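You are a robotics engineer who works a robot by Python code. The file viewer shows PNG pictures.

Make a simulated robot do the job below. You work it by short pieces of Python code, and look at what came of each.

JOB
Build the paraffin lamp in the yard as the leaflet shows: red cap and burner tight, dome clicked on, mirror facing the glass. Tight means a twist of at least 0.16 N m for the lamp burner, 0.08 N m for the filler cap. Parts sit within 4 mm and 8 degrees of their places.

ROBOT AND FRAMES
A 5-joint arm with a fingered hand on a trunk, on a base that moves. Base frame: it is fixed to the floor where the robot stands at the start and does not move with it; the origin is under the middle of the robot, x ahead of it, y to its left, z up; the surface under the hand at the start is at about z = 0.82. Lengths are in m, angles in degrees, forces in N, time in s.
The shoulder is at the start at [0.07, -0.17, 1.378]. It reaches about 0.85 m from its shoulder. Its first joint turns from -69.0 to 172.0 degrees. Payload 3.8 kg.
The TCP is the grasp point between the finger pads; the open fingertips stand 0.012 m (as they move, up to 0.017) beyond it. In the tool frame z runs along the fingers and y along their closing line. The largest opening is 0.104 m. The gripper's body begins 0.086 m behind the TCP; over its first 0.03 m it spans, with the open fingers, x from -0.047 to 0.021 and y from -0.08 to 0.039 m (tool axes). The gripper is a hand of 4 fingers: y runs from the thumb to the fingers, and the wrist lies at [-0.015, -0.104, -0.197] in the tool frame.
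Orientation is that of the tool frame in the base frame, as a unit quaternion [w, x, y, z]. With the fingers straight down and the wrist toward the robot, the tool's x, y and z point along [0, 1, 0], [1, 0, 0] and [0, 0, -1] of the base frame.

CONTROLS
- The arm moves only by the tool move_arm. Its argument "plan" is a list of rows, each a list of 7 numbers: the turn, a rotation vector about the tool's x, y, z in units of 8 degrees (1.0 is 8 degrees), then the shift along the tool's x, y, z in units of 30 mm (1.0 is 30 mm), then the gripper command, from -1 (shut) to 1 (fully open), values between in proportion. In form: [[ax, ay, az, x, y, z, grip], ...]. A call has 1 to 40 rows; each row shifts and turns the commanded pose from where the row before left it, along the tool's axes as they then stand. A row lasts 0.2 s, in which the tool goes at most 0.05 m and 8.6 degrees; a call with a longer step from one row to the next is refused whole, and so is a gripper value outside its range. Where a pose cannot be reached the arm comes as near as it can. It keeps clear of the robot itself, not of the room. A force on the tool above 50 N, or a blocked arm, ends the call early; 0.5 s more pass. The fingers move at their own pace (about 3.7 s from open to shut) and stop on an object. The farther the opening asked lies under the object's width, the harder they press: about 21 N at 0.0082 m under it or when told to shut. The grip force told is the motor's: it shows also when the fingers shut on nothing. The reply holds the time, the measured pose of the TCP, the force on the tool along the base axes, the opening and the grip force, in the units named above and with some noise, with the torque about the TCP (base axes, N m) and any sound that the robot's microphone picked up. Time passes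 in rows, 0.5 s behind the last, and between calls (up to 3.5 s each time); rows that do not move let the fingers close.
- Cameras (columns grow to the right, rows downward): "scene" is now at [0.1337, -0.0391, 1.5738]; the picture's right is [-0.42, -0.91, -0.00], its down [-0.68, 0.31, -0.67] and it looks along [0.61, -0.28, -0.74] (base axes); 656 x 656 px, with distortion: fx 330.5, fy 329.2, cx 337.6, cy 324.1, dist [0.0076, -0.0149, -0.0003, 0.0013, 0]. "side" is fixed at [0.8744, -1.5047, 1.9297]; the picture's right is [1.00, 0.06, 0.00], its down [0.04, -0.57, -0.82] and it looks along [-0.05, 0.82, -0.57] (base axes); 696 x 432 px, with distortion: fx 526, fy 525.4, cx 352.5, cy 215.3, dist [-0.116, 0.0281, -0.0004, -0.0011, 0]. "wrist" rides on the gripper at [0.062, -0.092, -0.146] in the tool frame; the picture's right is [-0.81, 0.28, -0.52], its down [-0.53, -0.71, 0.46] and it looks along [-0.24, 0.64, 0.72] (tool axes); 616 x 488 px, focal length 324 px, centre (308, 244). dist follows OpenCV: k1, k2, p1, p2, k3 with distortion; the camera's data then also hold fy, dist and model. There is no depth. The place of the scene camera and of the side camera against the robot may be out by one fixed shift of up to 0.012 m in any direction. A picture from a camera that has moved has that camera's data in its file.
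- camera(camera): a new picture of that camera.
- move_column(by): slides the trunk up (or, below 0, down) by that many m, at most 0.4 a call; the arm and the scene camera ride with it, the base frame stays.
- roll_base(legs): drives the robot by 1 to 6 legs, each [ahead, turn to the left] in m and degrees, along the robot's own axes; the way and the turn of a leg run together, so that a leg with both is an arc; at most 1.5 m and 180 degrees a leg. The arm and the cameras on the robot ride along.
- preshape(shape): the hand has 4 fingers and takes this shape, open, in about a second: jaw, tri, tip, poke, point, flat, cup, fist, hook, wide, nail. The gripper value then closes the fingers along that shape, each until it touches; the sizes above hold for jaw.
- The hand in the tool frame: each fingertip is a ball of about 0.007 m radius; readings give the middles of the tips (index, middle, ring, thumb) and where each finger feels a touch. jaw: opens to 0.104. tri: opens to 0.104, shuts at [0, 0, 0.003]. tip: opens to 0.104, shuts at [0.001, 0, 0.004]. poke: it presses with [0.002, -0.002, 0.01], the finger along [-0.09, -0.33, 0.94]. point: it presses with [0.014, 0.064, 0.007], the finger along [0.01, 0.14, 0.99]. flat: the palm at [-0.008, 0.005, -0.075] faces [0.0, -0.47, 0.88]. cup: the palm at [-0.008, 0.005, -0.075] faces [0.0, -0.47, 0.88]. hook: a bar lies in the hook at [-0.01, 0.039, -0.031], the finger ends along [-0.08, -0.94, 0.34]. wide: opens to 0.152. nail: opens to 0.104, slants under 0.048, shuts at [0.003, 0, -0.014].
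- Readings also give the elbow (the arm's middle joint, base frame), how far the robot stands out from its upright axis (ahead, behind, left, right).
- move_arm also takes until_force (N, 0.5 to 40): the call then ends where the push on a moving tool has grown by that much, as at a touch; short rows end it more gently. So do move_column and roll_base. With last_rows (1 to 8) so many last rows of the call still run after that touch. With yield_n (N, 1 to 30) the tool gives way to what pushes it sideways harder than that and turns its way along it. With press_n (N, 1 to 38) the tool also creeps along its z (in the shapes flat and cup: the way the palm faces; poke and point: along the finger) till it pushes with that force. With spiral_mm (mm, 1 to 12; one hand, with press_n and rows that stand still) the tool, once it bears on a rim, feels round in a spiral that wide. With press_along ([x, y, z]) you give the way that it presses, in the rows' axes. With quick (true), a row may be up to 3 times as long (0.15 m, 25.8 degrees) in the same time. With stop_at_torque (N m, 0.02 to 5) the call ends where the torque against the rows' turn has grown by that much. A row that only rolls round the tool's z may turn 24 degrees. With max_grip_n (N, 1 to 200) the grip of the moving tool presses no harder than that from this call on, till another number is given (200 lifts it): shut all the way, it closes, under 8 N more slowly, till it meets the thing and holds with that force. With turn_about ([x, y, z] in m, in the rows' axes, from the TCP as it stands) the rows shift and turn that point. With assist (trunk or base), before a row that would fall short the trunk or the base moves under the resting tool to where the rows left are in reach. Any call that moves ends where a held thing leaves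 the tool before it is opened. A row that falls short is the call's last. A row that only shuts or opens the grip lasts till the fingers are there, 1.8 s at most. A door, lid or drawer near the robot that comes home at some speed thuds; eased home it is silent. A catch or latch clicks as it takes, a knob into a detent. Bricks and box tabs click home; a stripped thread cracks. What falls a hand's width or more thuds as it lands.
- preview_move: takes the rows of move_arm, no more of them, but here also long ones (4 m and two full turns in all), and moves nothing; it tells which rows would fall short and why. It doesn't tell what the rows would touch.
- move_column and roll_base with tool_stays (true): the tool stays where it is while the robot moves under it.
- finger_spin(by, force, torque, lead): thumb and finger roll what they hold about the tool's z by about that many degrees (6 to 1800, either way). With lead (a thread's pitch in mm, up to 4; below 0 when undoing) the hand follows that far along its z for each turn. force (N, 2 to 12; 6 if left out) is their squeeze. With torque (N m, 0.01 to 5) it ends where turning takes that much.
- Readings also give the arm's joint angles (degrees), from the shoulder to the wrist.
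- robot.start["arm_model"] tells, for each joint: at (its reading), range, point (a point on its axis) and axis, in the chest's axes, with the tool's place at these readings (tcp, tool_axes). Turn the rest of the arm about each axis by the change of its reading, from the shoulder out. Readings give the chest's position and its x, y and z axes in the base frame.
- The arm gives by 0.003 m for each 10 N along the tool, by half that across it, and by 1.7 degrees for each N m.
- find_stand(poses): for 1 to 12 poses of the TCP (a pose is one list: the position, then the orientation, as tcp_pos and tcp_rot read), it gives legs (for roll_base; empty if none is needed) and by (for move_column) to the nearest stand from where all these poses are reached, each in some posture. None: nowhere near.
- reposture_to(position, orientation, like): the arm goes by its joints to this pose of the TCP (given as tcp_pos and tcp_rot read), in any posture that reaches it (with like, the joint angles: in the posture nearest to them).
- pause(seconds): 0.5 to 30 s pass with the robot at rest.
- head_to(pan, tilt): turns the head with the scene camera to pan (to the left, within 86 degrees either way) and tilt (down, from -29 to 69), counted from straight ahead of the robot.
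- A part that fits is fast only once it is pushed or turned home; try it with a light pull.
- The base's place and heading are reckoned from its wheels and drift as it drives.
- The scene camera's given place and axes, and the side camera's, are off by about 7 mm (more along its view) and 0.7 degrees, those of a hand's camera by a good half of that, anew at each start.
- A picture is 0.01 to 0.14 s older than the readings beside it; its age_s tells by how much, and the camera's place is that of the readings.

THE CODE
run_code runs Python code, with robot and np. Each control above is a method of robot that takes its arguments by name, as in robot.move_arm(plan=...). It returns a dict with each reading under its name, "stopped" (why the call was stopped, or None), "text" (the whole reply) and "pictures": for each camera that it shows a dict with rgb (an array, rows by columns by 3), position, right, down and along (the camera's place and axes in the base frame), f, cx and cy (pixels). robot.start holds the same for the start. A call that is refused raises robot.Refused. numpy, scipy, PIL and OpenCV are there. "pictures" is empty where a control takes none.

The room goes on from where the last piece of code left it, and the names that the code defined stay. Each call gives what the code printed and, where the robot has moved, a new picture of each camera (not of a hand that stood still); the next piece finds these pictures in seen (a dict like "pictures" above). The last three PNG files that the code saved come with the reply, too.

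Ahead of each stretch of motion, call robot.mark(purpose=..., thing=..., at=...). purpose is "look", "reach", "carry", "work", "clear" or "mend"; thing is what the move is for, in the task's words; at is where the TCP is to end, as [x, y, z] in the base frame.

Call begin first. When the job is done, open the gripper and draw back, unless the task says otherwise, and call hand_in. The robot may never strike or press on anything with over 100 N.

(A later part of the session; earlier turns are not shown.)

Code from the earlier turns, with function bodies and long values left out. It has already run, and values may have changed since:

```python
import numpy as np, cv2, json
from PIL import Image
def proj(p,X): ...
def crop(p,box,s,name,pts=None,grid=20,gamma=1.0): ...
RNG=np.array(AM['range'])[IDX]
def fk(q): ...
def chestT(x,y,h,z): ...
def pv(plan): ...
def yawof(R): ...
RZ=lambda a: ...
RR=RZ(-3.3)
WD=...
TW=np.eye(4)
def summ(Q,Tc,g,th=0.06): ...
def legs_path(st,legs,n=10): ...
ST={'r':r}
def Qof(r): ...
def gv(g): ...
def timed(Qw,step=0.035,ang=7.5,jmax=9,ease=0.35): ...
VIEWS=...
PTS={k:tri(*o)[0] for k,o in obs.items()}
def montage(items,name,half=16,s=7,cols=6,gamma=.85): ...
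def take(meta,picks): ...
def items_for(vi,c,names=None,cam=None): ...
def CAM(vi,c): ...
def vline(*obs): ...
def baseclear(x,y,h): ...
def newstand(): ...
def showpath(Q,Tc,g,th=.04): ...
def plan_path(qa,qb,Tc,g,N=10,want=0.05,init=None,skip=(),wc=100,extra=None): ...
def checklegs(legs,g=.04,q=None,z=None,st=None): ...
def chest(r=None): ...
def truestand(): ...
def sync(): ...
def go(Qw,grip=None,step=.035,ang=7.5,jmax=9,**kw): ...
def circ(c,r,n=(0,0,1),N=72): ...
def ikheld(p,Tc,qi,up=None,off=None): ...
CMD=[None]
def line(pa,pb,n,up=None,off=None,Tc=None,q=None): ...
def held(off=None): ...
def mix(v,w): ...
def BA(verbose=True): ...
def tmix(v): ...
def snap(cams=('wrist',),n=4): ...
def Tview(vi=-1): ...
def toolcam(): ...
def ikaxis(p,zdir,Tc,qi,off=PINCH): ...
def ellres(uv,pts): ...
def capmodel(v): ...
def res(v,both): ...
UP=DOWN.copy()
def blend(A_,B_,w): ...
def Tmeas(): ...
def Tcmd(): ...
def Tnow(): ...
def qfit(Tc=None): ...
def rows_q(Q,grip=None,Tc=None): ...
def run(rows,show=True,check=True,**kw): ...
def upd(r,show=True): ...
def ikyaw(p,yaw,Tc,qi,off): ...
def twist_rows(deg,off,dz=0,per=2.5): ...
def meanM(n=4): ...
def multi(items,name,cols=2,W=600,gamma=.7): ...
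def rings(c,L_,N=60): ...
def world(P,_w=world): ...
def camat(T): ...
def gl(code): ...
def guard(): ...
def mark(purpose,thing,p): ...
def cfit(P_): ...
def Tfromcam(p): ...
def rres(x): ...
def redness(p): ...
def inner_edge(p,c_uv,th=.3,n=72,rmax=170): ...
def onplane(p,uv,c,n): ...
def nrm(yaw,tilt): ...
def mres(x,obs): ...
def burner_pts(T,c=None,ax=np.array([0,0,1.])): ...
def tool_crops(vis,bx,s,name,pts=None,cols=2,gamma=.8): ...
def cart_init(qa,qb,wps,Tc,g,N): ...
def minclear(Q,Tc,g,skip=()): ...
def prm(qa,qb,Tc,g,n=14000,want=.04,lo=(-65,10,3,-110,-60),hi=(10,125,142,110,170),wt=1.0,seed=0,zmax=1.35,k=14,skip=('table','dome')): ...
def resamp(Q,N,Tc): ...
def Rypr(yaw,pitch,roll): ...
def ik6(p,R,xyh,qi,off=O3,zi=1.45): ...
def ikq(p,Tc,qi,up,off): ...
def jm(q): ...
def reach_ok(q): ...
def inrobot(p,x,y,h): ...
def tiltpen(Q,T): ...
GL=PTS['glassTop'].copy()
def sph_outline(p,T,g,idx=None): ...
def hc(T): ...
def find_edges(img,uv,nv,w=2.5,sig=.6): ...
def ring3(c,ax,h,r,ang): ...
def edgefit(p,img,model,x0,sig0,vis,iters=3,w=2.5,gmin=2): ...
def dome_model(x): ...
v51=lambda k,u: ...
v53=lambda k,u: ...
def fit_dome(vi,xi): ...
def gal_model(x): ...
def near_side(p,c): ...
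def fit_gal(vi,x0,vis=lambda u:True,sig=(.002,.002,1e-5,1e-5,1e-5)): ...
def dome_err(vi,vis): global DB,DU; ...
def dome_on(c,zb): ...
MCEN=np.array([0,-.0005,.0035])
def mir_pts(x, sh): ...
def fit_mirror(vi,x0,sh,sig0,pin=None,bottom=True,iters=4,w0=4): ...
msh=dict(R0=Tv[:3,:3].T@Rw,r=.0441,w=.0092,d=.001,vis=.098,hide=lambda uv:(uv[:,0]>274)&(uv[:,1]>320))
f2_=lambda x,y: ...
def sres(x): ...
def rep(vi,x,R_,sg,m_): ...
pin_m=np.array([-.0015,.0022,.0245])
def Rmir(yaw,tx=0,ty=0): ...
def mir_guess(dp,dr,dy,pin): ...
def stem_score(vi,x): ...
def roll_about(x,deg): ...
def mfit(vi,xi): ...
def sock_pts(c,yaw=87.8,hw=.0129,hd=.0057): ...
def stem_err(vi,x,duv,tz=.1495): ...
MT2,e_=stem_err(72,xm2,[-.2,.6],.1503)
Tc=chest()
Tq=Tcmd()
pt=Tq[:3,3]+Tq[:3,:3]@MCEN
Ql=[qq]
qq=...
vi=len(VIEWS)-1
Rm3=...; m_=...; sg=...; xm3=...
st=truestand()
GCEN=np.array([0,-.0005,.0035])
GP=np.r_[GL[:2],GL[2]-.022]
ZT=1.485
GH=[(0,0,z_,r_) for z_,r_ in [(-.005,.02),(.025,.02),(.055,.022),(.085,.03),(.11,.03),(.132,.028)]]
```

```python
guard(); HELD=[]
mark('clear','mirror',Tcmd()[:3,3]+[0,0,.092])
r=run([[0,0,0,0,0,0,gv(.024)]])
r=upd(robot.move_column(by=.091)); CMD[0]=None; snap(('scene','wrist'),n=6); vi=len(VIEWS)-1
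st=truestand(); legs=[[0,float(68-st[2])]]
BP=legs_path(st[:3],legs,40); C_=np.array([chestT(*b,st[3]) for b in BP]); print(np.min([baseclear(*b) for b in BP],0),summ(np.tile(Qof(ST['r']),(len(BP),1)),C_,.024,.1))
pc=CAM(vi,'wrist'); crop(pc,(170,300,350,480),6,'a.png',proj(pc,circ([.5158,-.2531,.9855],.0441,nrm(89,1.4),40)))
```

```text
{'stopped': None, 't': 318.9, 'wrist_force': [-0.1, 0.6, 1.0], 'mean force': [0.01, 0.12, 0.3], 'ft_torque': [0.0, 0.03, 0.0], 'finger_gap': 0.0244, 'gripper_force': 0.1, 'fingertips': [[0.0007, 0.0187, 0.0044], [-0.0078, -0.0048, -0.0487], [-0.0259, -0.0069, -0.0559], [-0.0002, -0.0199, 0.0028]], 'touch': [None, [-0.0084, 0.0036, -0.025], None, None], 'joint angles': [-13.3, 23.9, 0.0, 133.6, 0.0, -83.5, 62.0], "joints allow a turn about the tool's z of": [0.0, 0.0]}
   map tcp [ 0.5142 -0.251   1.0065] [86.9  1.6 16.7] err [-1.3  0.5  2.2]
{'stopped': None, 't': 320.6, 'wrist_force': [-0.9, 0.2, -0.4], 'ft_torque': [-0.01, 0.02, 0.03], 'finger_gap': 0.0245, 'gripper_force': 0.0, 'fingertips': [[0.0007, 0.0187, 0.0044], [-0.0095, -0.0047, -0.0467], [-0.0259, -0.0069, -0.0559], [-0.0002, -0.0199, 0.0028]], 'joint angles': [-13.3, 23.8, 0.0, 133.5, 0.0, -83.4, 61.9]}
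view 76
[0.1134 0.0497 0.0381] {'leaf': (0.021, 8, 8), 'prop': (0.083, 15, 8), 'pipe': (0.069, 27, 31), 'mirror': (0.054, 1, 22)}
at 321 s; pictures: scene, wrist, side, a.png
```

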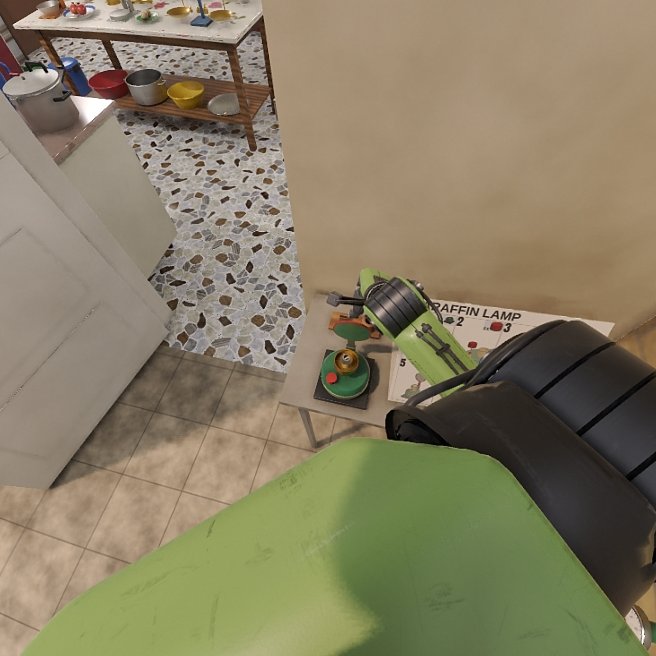

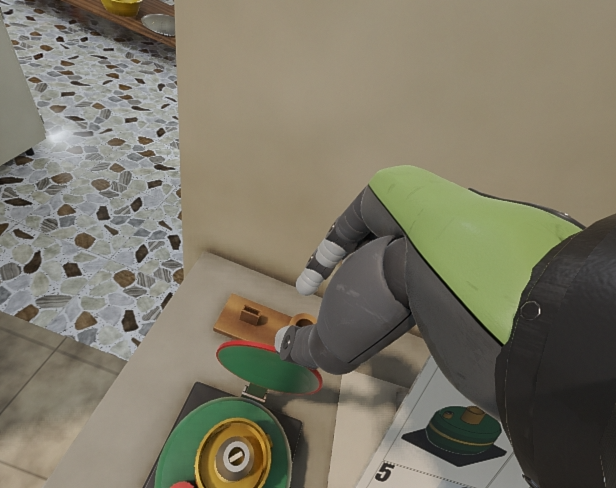

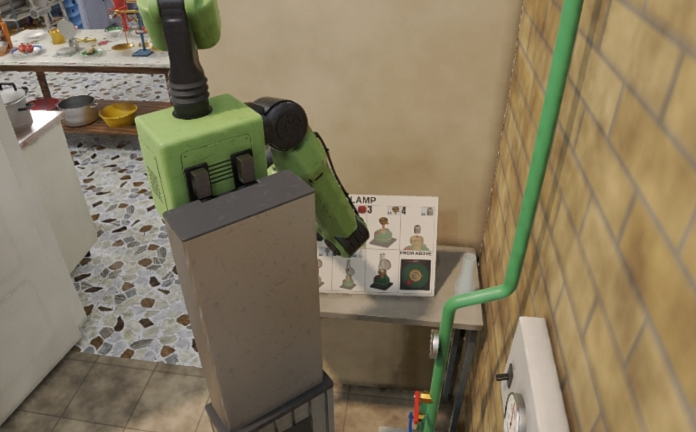

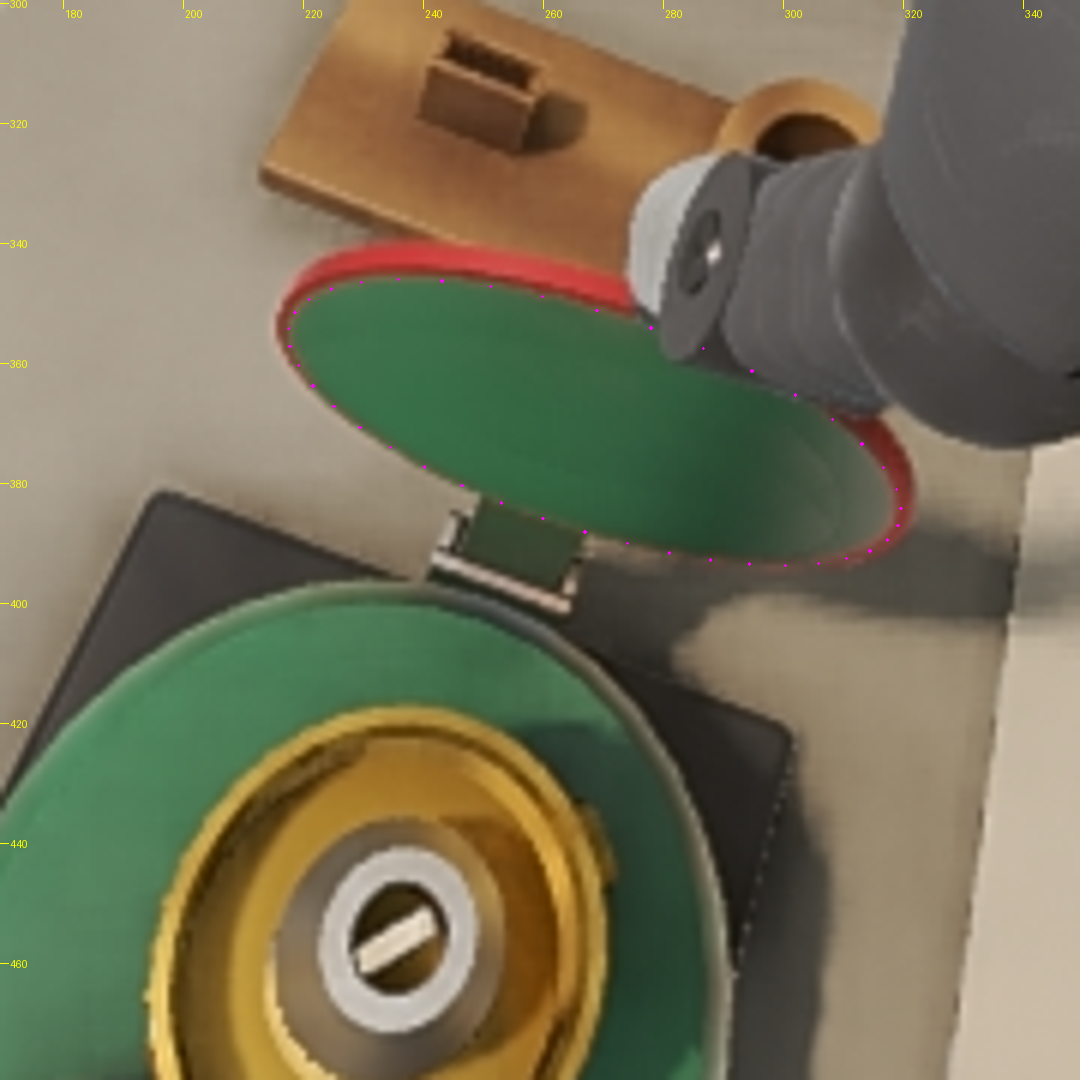

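```python
guard(); Tc=chest()
qa=ikheld(np.array([.53,-.295,1.095]),Tc,qfit(),Rypr(90,0,4)[2],GCEN); print(qa)
sm_=summ(np.tile(qa,(len(BP),1)),C_,.056,.1); print(sm_, summ(timed(np.array([qfit(),qa])),Tc,.056,.1))
assert min(v[0] for v in sm_.values())>.035
GP=np.r_[GL[:2],GL[2]-.018]
mark('reach','glass',GP+[0,0,.0035])
r=go([qa],gv(.056))
r=upd(robot.roll_base(legs=legs)); CMD[0]=None; newstand()
snap(('scene','wrist','side'),n=6); print(truestand()); vi=len(VIEWS)-1
its=[]
for c_ in ('scene','wrist'): its+=items_for(vi,c_,['leafTL','leafTR','leafBL','leafBR','glassTop','tableSE','tableNE','gauge','wick2'],CAM(vi,c_))
meta=montage(its,'a.png',half=20,s=7,cols=5)
```

```text
[-15.0571  20.4293 139.5195 -91.3126  40.5423]
{'leaf': (0.047, 8, 8), 'prop': (0.087, 14, 8), 'pipe': (0.087, 26, 31), 'mirror': (0.054, 0, 8)} {'leaf': (0.075, 0, 17), 'mirror': (0.053, 3, 8)}
{'stopped': None, 't': 321.9, 'wrist_force': [0.6, 0.7, -0.3], 'ft_torque': [0.01, 0.02, 0.03], 'finger_gap': 0.0553, 'gripper_force': 0.0, 'fingertips': [[0.0002, 0.0351, 0.0036], [-0.0091, -0.0031, -0.0468], [-0.0259, -0.0069, -0.0559], [-0.0001, -0.0359, 0.0033]], 'joint angles': [-14.9, 20.6, 0.0, 139.5, 0.0, -91.3, 40.6], "joints allow a turn about the tool's z of": [0.0, 0.0]}
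   map tcp [ 0.5296 -0.2938  1.0997] [102.1   0.1   4. ] err [-0.5  0.7  1.2]
{'stopped': None, 't': 324.9, 'wrist_force': [0.2, 0.9, -0.1], 'ft_torque': [0.0, 0.02, 0.0], 'finger_gap': 0.0555, 'gripper_force': 0.1, 'fingertips': [[0.0002, 0.0351, 0.0036], [-0.0091, -0.0031, -0.0468], [-0.0259, -0.0069, -0.0559], [-0.0001, -0.0359, 0.0033]], 'joint angles': [-15.1, 20.5, 0.0, 139.4, 0.0, -91.1, 40.7]}
view 77
[ 0.5819 -0.735  69.2488  1.4863]
at 325 s; pictures: scene, wrist, side, a.png
```

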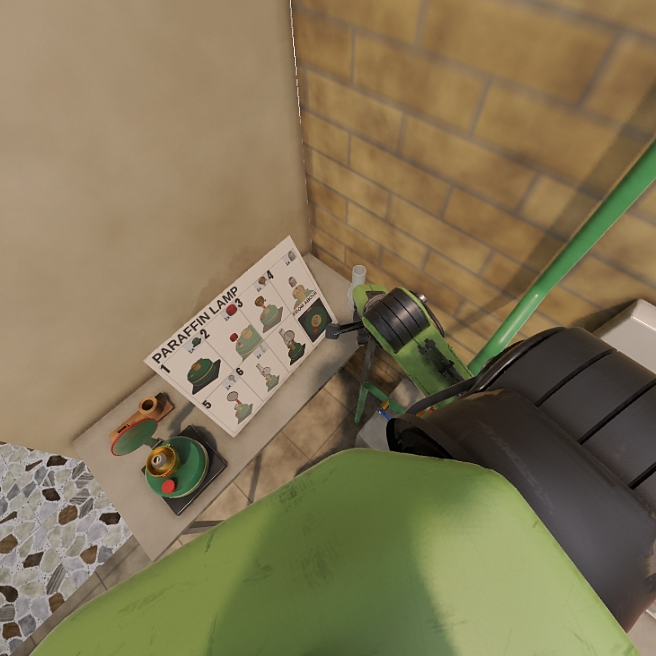

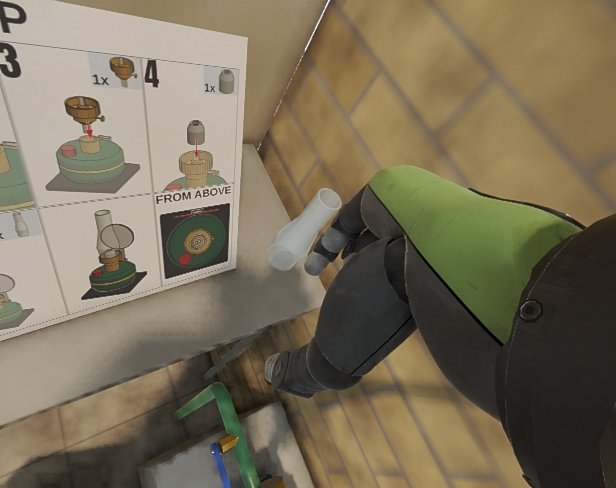

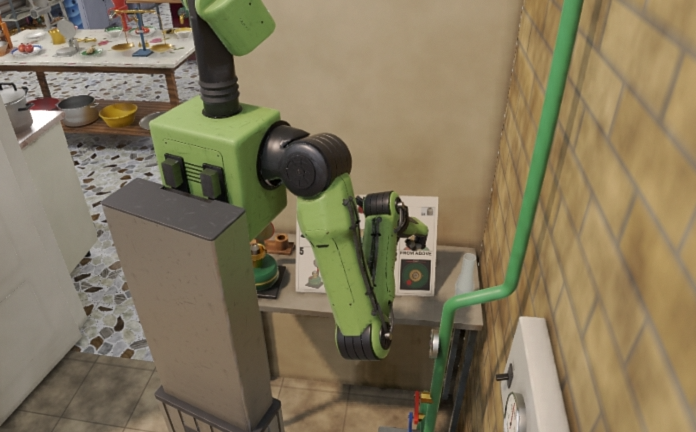

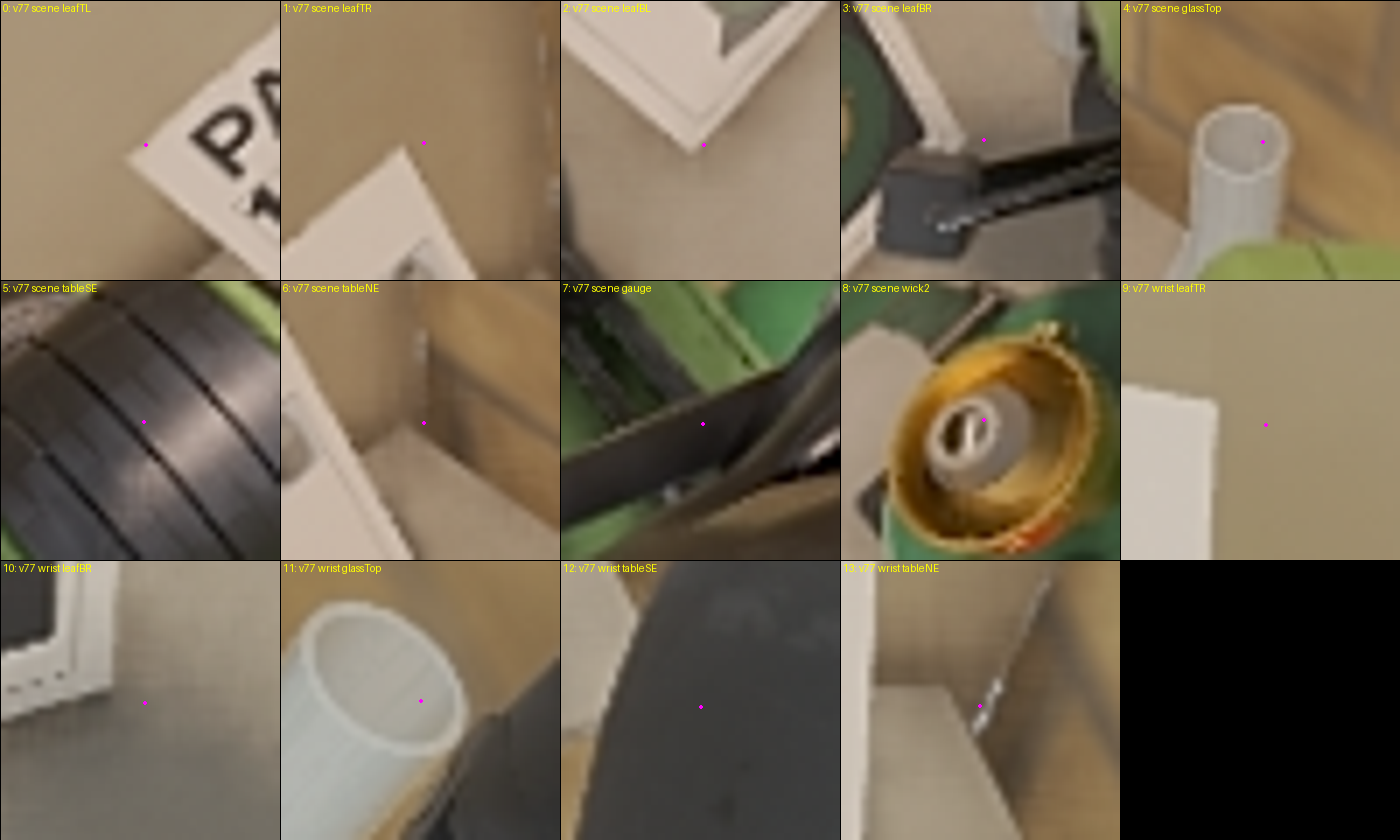

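```python
take(meta,{0:(127,160),1:(404,145),2:(694,155),4:(1242,141),6:(405,425),8:(970,433),9:(1218,401),10:(112,688),11:(383,679),13:(946,686)})
BA(['glassTop','leafTR']); sync(); st=truestand(); Tc=chest(); print(st); GL=PTS['glassTop'].copy()
pc=CAM(77,'wrist'); ps=CAM(77,'scene'); p50=CAM(50,'wrist')
print(vline((pc,(330,0)),(pc,(258,146)),(ps,(290.5,2)),(ps,(299,88)),(p50,(613,151)),(p50,(262,267))))
GPROF=[(0,.0178),(.055,.0178),(.07,.019),(.12,.0293),(.145,.0245),(.165,.024)]
gp=rings(GL,[(GL[2]-d,r_) for d,r_ in GPROF],N=24)
multi([(77,'wrist',GL-[0,0,.08],55,gp),(77,'wrist',GL-[0,0,.08],55,None)],'a.png',W=770,gamma=1.2)
GP=np.r_[GL[:2],GL[2]-.018]
for pi_ in (0,2,4):
    GU=Rypr(40,pi_,0)[2]; qg=ikheld(GP,Tc,np.array([17,20,72,-58,33.]),GU,GCEN); qh=ikheld(GP+[0,0,.04],Tc,qg,GU,GCEN); showpath([qg,qh],Tc,.056,.06)
```

```text
wrist [ 3.8 -1.3 -6.7] [ 0.31 -0.01  0.28] +- [0.5 0.5 0.6] [0.05 0.05 0.05]
odo 6 [-18.3   1.6] 1.03 +- [1.6 1.3 1.8]
glassTop [ 1.1378 -0.3455  0.9847] [1.3 0.9 0.9]
leafTR [ 1.049  -0.1922  1.0858] [1.1 0.8 0.7]
cost 139.1 rms 0.4 []
[ 0.5819 -0.7354 68.6448  1.4863]
(array([ 1.1921, -0.1262]), array([ 1.5531, -1.8573, -1.3174,  1.0724,  0.7968, -0.2476]))
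[ 17.  21.  73. -59.  34.] [ 1.138 -0.345  0.97 ] [33.9  0.  -0. ] {'ewall': (0.021, 15), 'glass': (0.008, 22), 'pipe': (0.049, 31)}
[ 17.  22.  81. -68.  36.] [ 1.138 -0.345  1.01 ] [31.3  0.  -0. ] {'ewall': (0.021, 15), 'glass': (0.023, 22), 'pipe': (0.044, 31)}
[ 15.  21.  74. -56.  33.] [ 1.138 -0.345  0.97 ] [35.9  2.   0. ] {'ewall': (0.023, 15), 'glass': (0.008, 22), 'pipe': (0.047, 33)}
[ 16.  22.  82. -65.  35.] [ 1.138 -0.345  1.01 ] [33.5  2.  -0. ] {'ewall': (0.023, 15), 'glass': (0.021, 22), 'pipe': (0.042, 31)}
[ 14.  21.  75. -54.  32.] [ 1.138 -0.345  0.97 ] [37.8  4.   0. ] {'ewall': (0.025, 15), 'glass': (0.008, 22), 'pipe': (0.044, 33)}
[ 14.  23.  83. -63.  34.] [ 1.138 -0.345  1.01 ] [35.5  4.  -0. ] {'ewall': (0.025, 15), 'glass': (0.02, 22), 'pipe': (0.041, 31)}
at 325 s; pictures: a.png
```

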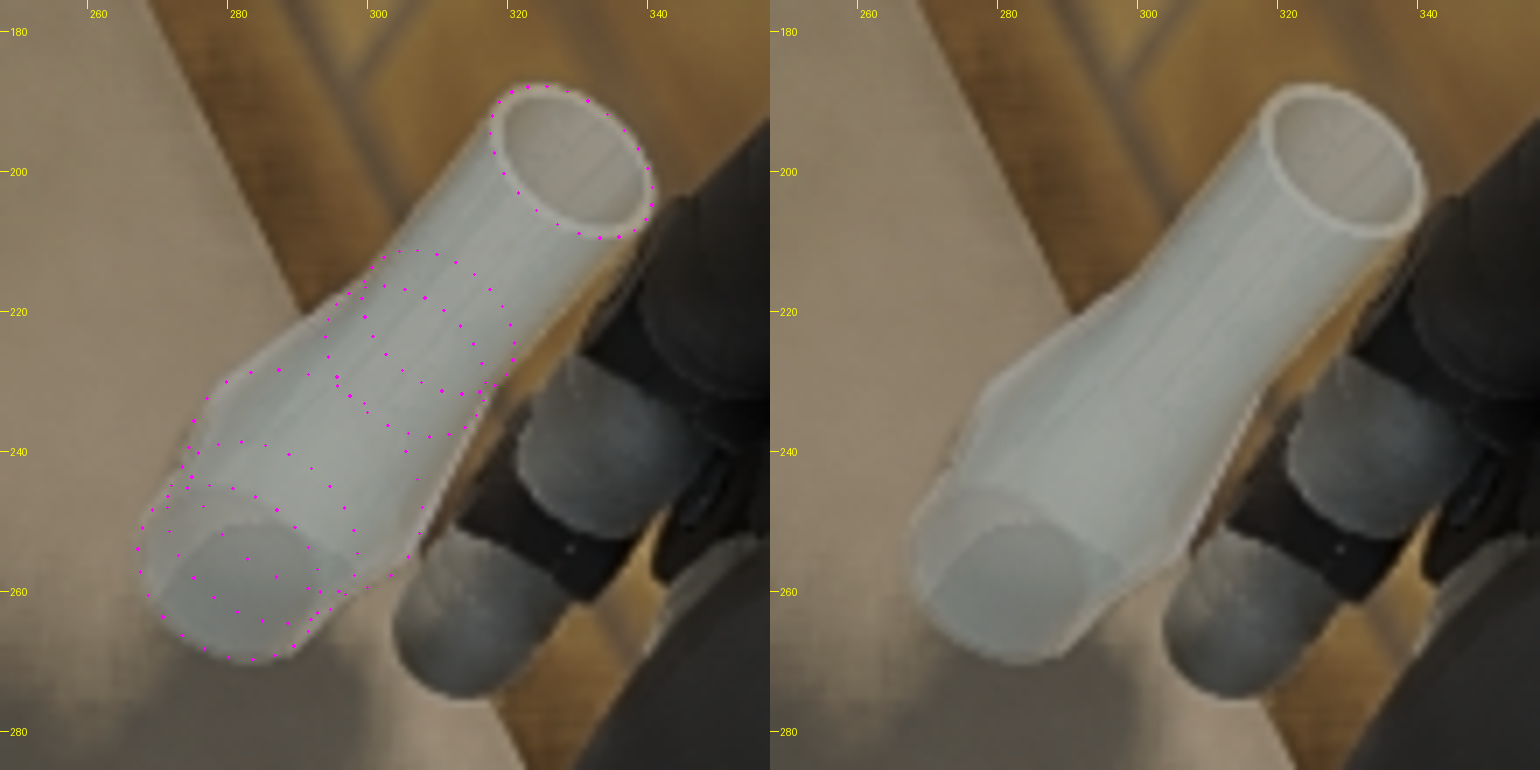

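```python
import inspect
guard()
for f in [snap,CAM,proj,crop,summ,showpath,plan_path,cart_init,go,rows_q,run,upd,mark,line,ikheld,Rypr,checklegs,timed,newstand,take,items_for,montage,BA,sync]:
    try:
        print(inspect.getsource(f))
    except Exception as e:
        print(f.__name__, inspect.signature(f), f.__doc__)
print({k:(v if not hasattr(v,'shape') else np.round(v,4)) for k,v in WD.items()})
```

```text
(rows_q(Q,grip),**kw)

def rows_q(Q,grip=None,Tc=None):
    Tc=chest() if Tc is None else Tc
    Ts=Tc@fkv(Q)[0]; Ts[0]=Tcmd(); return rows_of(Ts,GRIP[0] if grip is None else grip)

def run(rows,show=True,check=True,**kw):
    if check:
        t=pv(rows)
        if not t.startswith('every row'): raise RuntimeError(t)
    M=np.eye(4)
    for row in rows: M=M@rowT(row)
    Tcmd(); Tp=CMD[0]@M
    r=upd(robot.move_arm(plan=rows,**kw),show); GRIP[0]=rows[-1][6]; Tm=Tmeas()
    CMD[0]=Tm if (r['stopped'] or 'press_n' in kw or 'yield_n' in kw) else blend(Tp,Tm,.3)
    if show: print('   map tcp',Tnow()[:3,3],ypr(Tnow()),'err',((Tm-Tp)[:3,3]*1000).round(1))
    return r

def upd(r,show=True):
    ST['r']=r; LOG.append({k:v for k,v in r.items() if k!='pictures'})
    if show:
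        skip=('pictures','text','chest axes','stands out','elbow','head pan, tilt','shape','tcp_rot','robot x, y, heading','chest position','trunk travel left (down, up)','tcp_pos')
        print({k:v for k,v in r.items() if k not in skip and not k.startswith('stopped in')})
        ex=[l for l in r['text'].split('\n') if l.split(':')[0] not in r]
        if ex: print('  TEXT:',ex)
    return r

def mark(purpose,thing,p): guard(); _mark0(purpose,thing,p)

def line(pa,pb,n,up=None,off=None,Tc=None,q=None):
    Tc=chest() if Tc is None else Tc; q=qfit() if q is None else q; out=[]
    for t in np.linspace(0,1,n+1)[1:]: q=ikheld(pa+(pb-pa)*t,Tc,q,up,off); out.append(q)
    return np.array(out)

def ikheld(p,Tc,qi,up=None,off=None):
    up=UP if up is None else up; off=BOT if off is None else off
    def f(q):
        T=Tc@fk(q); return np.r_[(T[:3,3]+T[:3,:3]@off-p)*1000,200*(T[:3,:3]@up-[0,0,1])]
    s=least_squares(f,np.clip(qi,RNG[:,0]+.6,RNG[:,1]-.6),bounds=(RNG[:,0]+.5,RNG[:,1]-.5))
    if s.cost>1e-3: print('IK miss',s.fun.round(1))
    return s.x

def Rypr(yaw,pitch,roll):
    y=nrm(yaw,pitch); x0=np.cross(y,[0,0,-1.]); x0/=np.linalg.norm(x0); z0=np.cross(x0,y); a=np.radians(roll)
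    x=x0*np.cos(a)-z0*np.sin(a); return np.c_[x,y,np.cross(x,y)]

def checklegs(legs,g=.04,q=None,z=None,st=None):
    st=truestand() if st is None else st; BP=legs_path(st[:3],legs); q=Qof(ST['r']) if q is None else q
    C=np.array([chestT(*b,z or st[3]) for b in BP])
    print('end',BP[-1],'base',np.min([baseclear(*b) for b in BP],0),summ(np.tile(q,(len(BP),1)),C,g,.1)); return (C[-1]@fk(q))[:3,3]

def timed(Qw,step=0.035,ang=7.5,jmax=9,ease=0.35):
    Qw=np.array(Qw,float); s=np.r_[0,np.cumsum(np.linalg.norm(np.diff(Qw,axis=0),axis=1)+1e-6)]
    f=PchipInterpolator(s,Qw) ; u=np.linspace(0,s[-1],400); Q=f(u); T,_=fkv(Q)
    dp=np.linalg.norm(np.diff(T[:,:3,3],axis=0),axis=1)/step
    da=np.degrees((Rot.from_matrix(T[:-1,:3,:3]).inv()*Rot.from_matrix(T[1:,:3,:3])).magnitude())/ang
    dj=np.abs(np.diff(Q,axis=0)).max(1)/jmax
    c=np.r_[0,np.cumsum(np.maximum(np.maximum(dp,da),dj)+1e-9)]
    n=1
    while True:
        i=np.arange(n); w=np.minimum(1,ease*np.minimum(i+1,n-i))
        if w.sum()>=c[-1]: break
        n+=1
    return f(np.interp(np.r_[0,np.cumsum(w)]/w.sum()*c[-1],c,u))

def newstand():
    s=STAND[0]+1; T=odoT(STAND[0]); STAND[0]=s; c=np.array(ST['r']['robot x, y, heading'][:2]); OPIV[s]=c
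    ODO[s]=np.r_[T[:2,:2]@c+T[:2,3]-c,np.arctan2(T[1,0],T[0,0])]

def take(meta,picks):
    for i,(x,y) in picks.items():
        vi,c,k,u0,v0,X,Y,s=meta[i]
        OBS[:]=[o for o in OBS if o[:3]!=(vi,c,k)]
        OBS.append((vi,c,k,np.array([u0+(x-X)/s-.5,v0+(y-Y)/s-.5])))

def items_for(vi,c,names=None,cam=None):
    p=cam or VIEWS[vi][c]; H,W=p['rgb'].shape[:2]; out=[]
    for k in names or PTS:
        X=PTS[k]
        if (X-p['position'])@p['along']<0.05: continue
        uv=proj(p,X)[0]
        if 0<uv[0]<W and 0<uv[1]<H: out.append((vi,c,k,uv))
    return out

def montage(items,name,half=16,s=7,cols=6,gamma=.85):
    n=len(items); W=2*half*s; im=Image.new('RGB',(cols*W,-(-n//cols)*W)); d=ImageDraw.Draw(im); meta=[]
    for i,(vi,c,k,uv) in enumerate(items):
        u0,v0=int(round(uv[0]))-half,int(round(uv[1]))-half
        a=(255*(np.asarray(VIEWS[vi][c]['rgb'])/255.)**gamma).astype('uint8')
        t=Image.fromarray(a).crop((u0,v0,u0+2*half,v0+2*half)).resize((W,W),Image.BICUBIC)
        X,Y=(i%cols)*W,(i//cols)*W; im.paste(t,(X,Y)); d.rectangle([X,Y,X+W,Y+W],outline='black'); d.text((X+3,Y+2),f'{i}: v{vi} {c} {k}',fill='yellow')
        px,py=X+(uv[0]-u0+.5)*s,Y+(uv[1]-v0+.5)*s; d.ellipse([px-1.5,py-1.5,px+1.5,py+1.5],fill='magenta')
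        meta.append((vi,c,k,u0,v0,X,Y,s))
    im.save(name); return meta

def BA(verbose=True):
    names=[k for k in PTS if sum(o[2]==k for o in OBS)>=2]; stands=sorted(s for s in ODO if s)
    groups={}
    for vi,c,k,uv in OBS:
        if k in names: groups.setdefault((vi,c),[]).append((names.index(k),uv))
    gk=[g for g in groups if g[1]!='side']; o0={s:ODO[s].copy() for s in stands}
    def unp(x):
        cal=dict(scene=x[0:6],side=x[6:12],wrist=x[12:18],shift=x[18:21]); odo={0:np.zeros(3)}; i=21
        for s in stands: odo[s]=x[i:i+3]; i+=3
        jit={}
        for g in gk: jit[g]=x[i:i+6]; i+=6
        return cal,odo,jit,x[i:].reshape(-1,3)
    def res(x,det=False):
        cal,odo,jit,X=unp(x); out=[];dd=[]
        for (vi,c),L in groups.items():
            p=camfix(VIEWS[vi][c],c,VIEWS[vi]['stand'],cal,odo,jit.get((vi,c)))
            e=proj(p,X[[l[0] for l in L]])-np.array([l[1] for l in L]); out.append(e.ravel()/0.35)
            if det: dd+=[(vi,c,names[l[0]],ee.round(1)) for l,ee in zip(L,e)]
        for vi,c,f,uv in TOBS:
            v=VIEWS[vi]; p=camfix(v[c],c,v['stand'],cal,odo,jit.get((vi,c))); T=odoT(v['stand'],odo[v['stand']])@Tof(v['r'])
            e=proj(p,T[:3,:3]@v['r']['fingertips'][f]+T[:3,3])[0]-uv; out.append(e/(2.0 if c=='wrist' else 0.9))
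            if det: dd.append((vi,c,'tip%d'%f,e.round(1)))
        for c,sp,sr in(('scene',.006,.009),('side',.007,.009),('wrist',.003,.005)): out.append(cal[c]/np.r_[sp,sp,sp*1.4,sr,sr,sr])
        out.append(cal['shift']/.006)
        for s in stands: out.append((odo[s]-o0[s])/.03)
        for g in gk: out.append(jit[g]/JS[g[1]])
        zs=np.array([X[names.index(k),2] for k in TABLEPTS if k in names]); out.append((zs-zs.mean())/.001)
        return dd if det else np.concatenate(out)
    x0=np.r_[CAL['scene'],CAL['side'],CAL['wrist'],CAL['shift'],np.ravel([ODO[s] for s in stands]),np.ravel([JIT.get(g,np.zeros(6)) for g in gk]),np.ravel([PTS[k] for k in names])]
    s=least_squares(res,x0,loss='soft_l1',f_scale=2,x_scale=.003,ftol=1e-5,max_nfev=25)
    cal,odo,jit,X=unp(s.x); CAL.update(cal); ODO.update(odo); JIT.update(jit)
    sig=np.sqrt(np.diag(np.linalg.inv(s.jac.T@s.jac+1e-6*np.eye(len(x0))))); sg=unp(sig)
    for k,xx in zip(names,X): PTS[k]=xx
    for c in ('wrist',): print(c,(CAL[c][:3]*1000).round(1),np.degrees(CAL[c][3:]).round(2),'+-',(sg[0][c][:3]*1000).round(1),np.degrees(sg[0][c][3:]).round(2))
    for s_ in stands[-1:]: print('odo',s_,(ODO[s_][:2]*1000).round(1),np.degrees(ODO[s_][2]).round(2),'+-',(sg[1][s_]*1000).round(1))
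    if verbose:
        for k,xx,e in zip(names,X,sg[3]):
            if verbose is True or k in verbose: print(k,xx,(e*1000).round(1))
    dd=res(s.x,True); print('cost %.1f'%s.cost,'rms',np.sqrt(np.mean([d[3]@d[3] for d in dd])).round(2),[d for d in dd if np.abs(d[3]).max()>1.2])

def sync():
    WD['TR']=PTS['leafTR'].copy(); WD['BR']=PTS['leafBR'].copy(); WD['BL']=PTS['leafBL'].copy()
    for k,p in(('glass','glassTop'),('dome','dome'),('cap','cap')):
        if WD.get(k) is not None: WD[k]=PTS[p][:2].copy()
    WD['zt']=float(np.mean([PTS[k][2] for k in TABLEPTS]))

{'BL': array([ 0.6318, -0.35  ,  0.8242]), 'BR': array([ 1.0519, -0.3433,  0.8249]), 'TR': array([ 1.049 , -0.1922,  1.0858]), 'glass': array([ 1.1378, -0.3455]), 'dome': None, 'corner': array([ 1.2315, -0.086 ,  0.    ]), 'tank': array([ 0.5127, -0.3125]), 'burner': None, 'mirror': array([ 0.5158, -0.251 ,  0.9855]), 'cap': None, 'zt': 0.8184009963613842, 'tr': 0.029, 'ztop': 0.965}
at 325 s; pictures: none, as the robot has not moved
```

```python
v=snap(('scene','side','wrist'),4)
for i,vv in enumerate(VIEWS):
    if 'scene' in vv: print(i,vv['stand'],CAM(i,'scene')['position'].round(2),CAM(i,'scene')['along'].round(2))
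Image.fromarray(np.asarray(v['scene']['rgb']).astype('uint8')).save('a.png')
Image.fromarray(np.asarray(v['side']['rgb']).astype('uint8')).resize((1392,864),Image.BICUBIC).save('b.png')
Image.fromarray(np.asarray(v['wrist']['rgb']).astype('uint8')).save('c.png')
```

```text
view 78
0 0 [ 0.13 -0.04  1.58] [ 0.61 -0.29 -0.74]
1 0 [ 0.06 -0.09  1.58] [ 0.04 -0.71 -0.71]
2 0 [ 0.14 -0.03  1.59] [ 0.72 -0.2  -0.67]
3 0 [ 0.14 -0.03  1.58] [ 0.72 -0.2  -0.67]
4 1 [ 0.54 -0.77  1.58] [ 0.74 -0.07 -0.67]
5 2 [ 0.55 -0.56  1.69] [-0.    0.74 -0.67]
6 2 [ 0.6  -0.58  1.67] [ 0.38  0.55 -0.74]
7 2 [ 0.6  -0.58  1.68] [ 0.38  0.55 -0.74]
8 2 [ 0.6  -0.58  1.39] [ 0.38  0.55 -0.74]
13 3 [ 0.5  -0.6   1.66] [-0.16  0.48 -0.86]
18 3 [ 0.5  -0.6   1.66] [-0.16  0.48 -0.87]
34 3 [ 0.5  -0.6   1.66] [-0.16  0.48 -0.87]
35 3 [ 0.5  -0.6   1.66] [-0.16  0.48 -0.87]
36 3 [ 0.5  -0.6   1.66] [-0.16  0.48 -0.87]
37 3 [ 0.5  -0.6   1.58] [-0.16  0.48 -0.87]
39 3 [ 0.5  -0.6   1.58] [-0.16  0.48 -0.87]
40 3 [ 0.5  -0.6   1.66] [-0.16  0.47 -0.87]
41 3 [ 0.5  -0.6   1.66] [-0.16  0.48 -0.87]
42 3 [ 0.5  -0.6   1.66] [-0.16  0.48 -0.87]
44 3 [ 0.5  -0.6   1.66] [-0.16  0.48 -0.87]
45 3 [ 0.5  -0.6   1.66] [-0.16  0.48 -0.87]
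46 3 [ 0.5  -0.6   1.66] [-0.16  0.48 -0.87]
47 3 [ 0.5  -0.6   1.66] [-0.16  0.47 -0.87]
48 3 [ 0.5  -0.6   1.66] [-0.16  0.48 -0.86]
49 4 [ 0.56 -0.58  1.66] [ 0.08  0.49 -0.87]
50 4 [ 0.56 -0.58  1.66] [ 0.08  0.5  -0.87]
51 4 [ 0.56 -0.58  1.49] [ 0.08  0.5  -0.87]
53 4 [ 0.56 -0.58  1.67] [ 0.08  0.49 -0.87]
54 5 [ 0.54 -0.63  1.67] [-0.08  0.49 -0.87]
55 5 [ 0.54 -0.63  1.67] [-0.08  0.49 -0.87]
62 5 [ 0.54 -0.63  1.67] [-0.08  0.49 -0.87]
63 5 [ 0.54 -0.63  1.67] [-0.08  0.49 -0.87]
65 5 [ 0.54 -0.63  1.67] [-0.08  0.49 -0.87]
66 5 [ 0.54 -0.63  1.67] [-0.08  0.49 -0.87]
67 5 [ 0.54 -0.63  1.67] [-0.08  0.49 -0.87]
71 5 [ 0.54 -0.63  1.58] [-0.08  0.49 -0.87]
72 5 [ 0.54 -0.63  1.58] [-0.08  0.49 -0.87]
73 5 [ 0.54 -0.63  1.58] [-0.08  0.49 -0.87]
74 5 [ 0.54 -0.63  1.58] [-0.08  0.49 -0.87]
75 5 [ 0.54 -0.63  1.58] [-0.08  0.5  -0.86]
76 5 [ 0.54 -0.63  1.67] [-0.08  0.49 -0.87]
77 6 [ 0.66 -0.65  1.67] [ 0.4   0.31 -0.86]
78 6 [ 0.66 -0.65  1.67] [ 0.4   0.31 -0.86]
at 325 s; pictures: a.png, b.png, c.png
```

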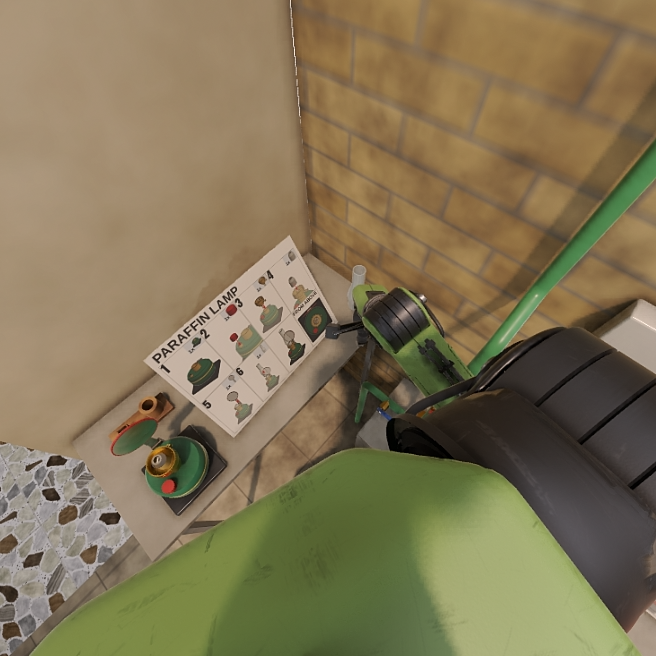

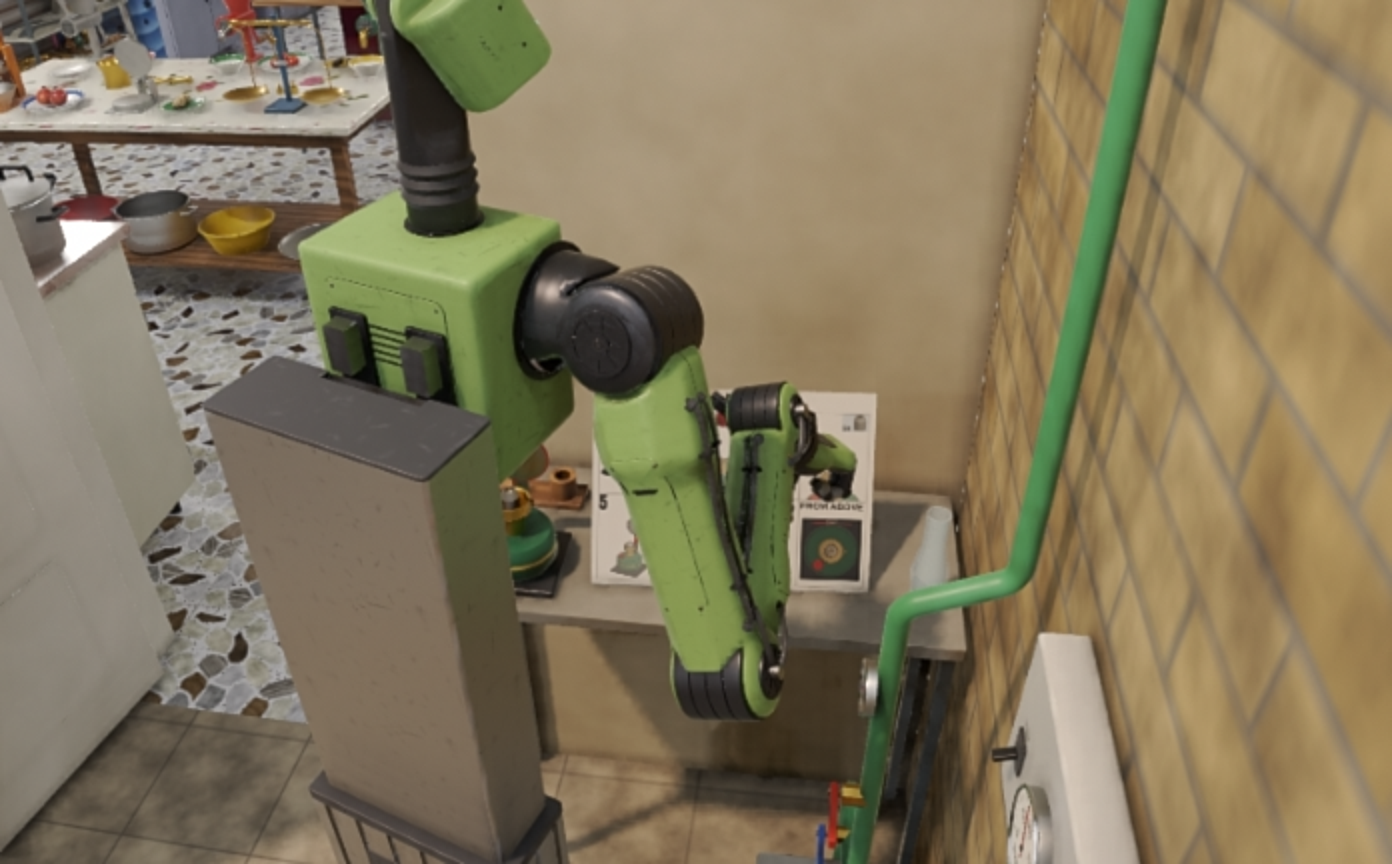

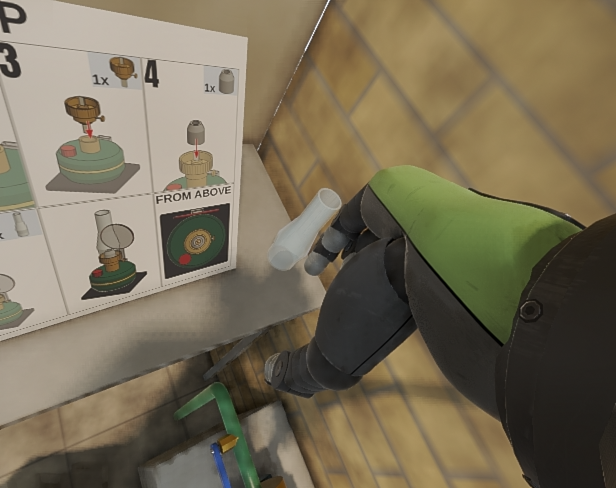

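```python
import cv2
print('RR',RR[:,0],'TW',TW[:3,3], np.degrees(np.arctan2(TW[1,0],TW[0,0])))
def wallimg(p,d,ys,zs,dang=0):
    R_=RZ(dang)@RR
    Y_,Z_=np.meshgrid(ys,zs)
    P_=WD['corner']+R_[:,0]*d+Y_.reshape(-1,1)*R_[:,1]+Z_.reshape(-1,1)*np.array([0,0,1.])
    uv=proj(p,P_).reshape(len(zs),len(ys),2).astype('float32')
    return cv2.remap(np.asarray(p['rgb']).astype('float32'),uv[...,0],uv[...,1],cv2.INTER_LINEAR)
ys_=np.arange(0.02,-.5,-.002); zs_=np.arange(1.45,.8,-.002)
ims_=[wallimg(CAM(78,c),0,ys_,zs_) for c in ('scene','wrist','side')]+[wallimg(CAM(4,'scene'),0,ys_,zs_),wallimg(CAM(3,'scene'),0,ys_,zs_)]
Image.fromarray(np.hstack(ims_).astype('uint8')).resize((int(len(ys_)*5*1.3),int(len(zs_)*1.3))).save('a.png')
ys_=np.arange(-.03,-.26,-.002); zs_=np.arange(1.2,1.0,-.002)
def hp_(a):
    g=a[...,2]/(a[...,0]+1); g=cv2.GaussianBlur(g,(0,0),1.5)-cv2.GaussianBlur(g,(0,0),8); return (g-g.mean())/g.std()
for d_ in np.arange(-.06,.061,.01):
    a_=[hp_(wallimg(CAM(*k),d_,ys_,zs_)) for k in((78,'scene'),(78,'wrist'),(78,'side'),(3,'scene'))]
    print(round(d_,3),[round(float((a_[i]*a_[j]).mean()),2) for i,j in((0,1),(0,2),(1,2),(0,3),(1,3),(2,3))])
```

```text
RR [ 0.9983 -0.0576 -0.    ] TW [0. 0. 0.] 0.0
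-0.06 [-0.05, -0.03, -0.04, -0.0, 0.13, -0.04]
-0.05 [-0.09, 0.04, 0.0, -0.07, 0.19, -0.08]
-0.04 [-0.13, 0.06, -0.0, -0.24, 0.26, -0.01]
-0.03 [-0.03, -0.07, 0.01, -0.31, 0.3, 0.16]
-0.02 [0.09, -0.07, 0.01, 0.1, 0.36, 0.04]
-0.01 [0.33, 0.05, -0.05, 0.78, 0.41, -0.11]
0.0 [0.42, 0.37, 0.14, 0.95, 0.41, 0.39]
0.01 [0.21, 0.1, -0.05, 0.34, 0.33, -0.07]
0.02 [0.05, -0.2, -0.1, -0.07, 0.33, -0.22]
0.03 [-0.06, -0.02, 0.1, -0.3, 0.33, -0.04]
0.04 [-0.03, 0.08, 0.14, -0.27, 0.25, 0.09]
0.05 [0.03, 0.06, -0.07, -0.17, 0.22, -0.08]
0.06 [0.07, 0.06, -0.03, -0.06, 0.18, -0.01]
at 325 s; pictures: a.png
```

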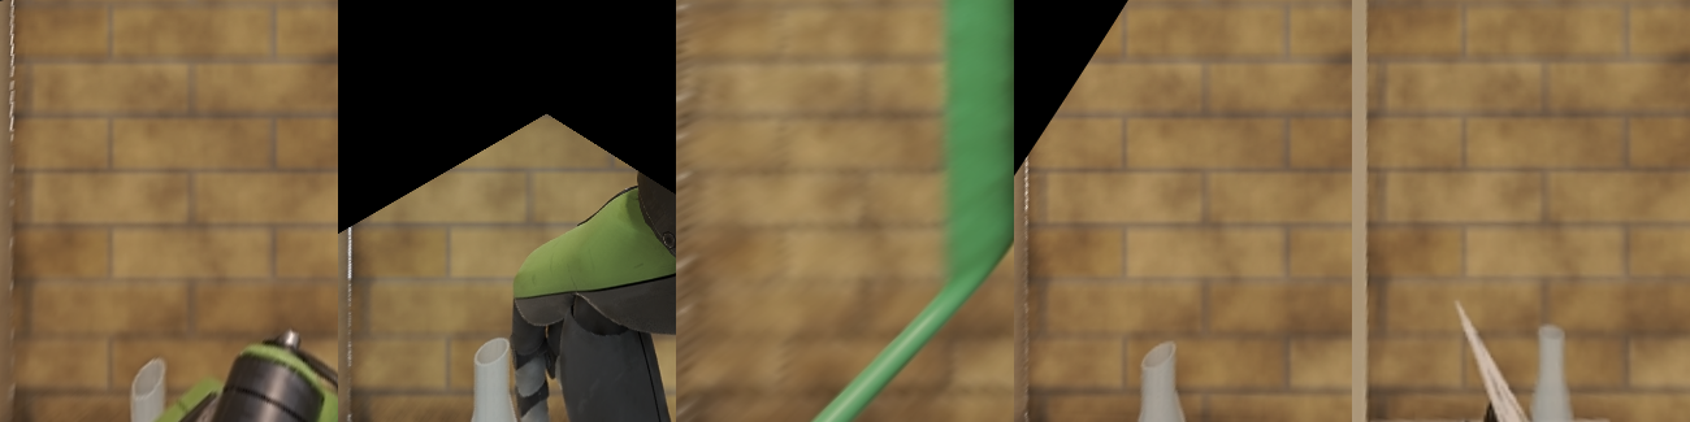

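```python
WD['corner']=WD['corner']+RR[:,0]*(-.002)
print(RNG)
Tc_=chest(); st_=truestand(); print(st_)
GAL=np.array([.5127,-.3125,0])
for pit in(-3,0,3):
    up_=Rypr(34,pit,0)[2]
    qp_=ikheld(GP,Tc_,np.array([17,21,73,-59,34.]),up_,GCEN); print('pitch',pit); showpath([qp_],Tc_,.056,.05)
    for hd in(117,120,123):
        T2=chestT(st_[0],st_[1],hd,st_[3])
        for z_ in(1.135,1.088):
            q_=ikheld(GAL+[0,0,z_],T2,np.array([-2,-1,141,-101,-1.]),up_,GCEN); print(hd,end=' '); showpath([q_],T2,.036,.05)
```

```text
[[ -66.  170.]
 [ -23.  147.]
 [   2.  144.]
 [-115.  115.]
 [-172.  172.]]
[ 0.5819 -0.7354 68.6448  1.4863]
pitch -3
[ 19.  20.  71. -63.  36.] [ 1.138 -0.345  0.97 ] [30.5 -3.   0. ] {'ewall': (0.015, 15), 'glass': (0.007, 22)}
117 [   1.   -5.  137. -105.   -8.] [ 0.512 -0.312  1.138] [124.1  -3.    0. ] {}
117 [ -4.  -5. 132. -93.  -8.] [ 0.512 -0.312  1.091] [123.4  -3.   -0. ] {}
120 [  -0.   -1.  139. -105.   -1.] [ 0.512 -0.312  1.138] [120.8  -3.   -0. ] {}
120 [ -6.  -1. 133. -93.  -1.] [ 0.512 -0.312  1.091] [120.7  -3.    0. ] {}
123 [  -2.    4.  141. -105.    7.] [ 0.512 -0.312  1.138] [117.5  -3.   -0. ] {}
123 [ -8.   4. 135. -93.   6.] [ 0.512 -0.312  1.091] [118.2  -3.    0. ] {}
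pitch 0
[ 17.  21.  73. -59.  34.] [ 1.138 -0.345  0.97 ] [33.9  0.  -0. ] {'ewall': (0.019, 15), 'glass': (0.008, 22), 'pipe': (0.049, 31)}
117 [  -1.   -5.  139. -101.   -8.] [ 0.512 -0.312  1.138] [123.4   0.   -0. ] {}
117 [ -7.  -5. 133. -89.  -8.] [ 0.512 -0.312  1.092] [122.6   0.    0. ] {}
120 [  -3.   -1.  140. -101.   -1.] [ 0.512 -0.312  1.138] [120.7   0.   -0. ] {}
120 [ -8.  -1. 134. -89.  -1.] [ 0.512 -0.312  1.092] [120.7   0.   -0. ] {}
123 [  -4.    4.  142. -101.    6.] [ 0.512 -0.312  1.138] [118.1  -0.    0. ] {}
123 [-10.   4. 136. -89.   6.] [ 0.512 -0.312  1.092] [118.8   0.    0. ] {}
pitch 3
[ 15.  21.  75. -55.  33.] [ 1.138 -0.345  0.97 ] [36.9  3.   0. ] {'ewall': (0.022, 15), 'glass': (0.008, 22), 'pipe': (0.046, 33)}
117 [ -4.  -5. 140. -96.  -8.] [ 0.513 -0.312  1.139] [122.7   3.    0. ] {}
117 [ -9.  -5. 134. -85.  -8.] [ 0.513 -0.312  1.092] [122.   3.  -0.] {}
120 [ -5.  -1. 141. -96.  -1.] [ 0.513 -0.312  1.139] [120.7   3.    0. ] {}
120 [-11.  -1. 135. -84.  -1.] [ 0.513 -0.312  1.092] [120.6   3.   -0. ] {}
123 [ -7.   4. 143. -96.   6.] [ 0.513 -0.312  1.139] [118.7   3.    0. ] {}
123 [-12.   4. 136. -84.   6.] [ 0.513 -0.312  1.092] [119.3   3.   -0. ] {}
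at 325 s; pictures: none, as the robot has not moved
```

```python
p_=CAM(78,'wrist')
def glass_model(x): return [(np.array(x[:3]),np.array([0,0,1.]),0,x[3])]
xg,sg_,tg_,md_=edgefit(p_,p_['rgb'],glass_model,np.r_[GL,.0178],np.array([.003,.003,.001,.001]),lambda k,u:True)
print(xg,sg_*1000,md_)
an_=np.linspace(0,6.283,40)
crop(p_,(250,170,370,290),8,'a.png',pts=np.r_[proj(p_,ring3(GL,np.array([0,0,1.]),0,.0178,an_)),proj(p_,ring3(GL,np.array([0,0,1.]),-.1655,.024,an_))])
qa_=qfit(); qh_=ikheld(GP+[0,0,.04],Tc_,np.array([17,22,81,-68,36.]),UP,GCEN)
Qg=np.r_[line((Tc_@fk(qa_))[:3,3]+[0,0,-.0035],GP+[-.05,-.034,.07],4,UP,GCEN),[ikheld(GP+[-.012,-.008,.053],Tc_,qh_,UP,GCEN)],[qh_]]
showpath(Qg,Tc_,.056,.07)
Qt=timed(np.r_[[qa_],Qg],.03,6,8); print(len(Qt),summ(Qt,Tc_,.06,.07)); print(pv(rows_q(Qt,gv(.058))))
```

```text
[ 1.1381 -0.3452  0.9848  0.0178] [1.0419 0.5605 0.9256 0.1705] 0.3155059830319146
[ -9.  21. 130. -90.  36.] [ 0.98  -0.454  1.084] [41.5  0.   0. ] {}
[ -3.  22. 121. -87.  38.] [ 1.016 -0.429  1.07 ] [37.6  0.   0. ] {'pipe': (0.067, 34)}
[  2.  22. 111. -83.  39.] [ 1.052 -0.404  1.055] [34.5 -0.   0. ] {'pipe': (0.052, 33)}
[  8.  22. 100. -78.  39.] [ 1.088 -0.379  1.04 ] [32.4  0.   0. ] {'ewall': (0.067, 15), 'glass': (0.048, 8), 'pipe': (0.043, 33)}
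[ 15.  22.  86. -72.  38.] [ 1.126 -0.353  1.023] [31.1  0.  -0. ] {'ewall': (0.031, 15), 'glass': (0.031, 8), 'pipe': (0.042, 31)}
[ 17.  22.  81. -68.  36.] [ 1.138 -0.345  1.01 ] [31.3 -0.  -0. ] {'ewall': (0.019, 15), 'glass': (0.023, 22), 'pipe': (0.044, 31)}
12 {'ewall': (0.019, 11, 15), 'glass': (0.024, 11, 22), 'pipe': (0.041, 9, 31)}
every row is in reach
at 325 s; pictures: scene, wrist, side, a.png
```

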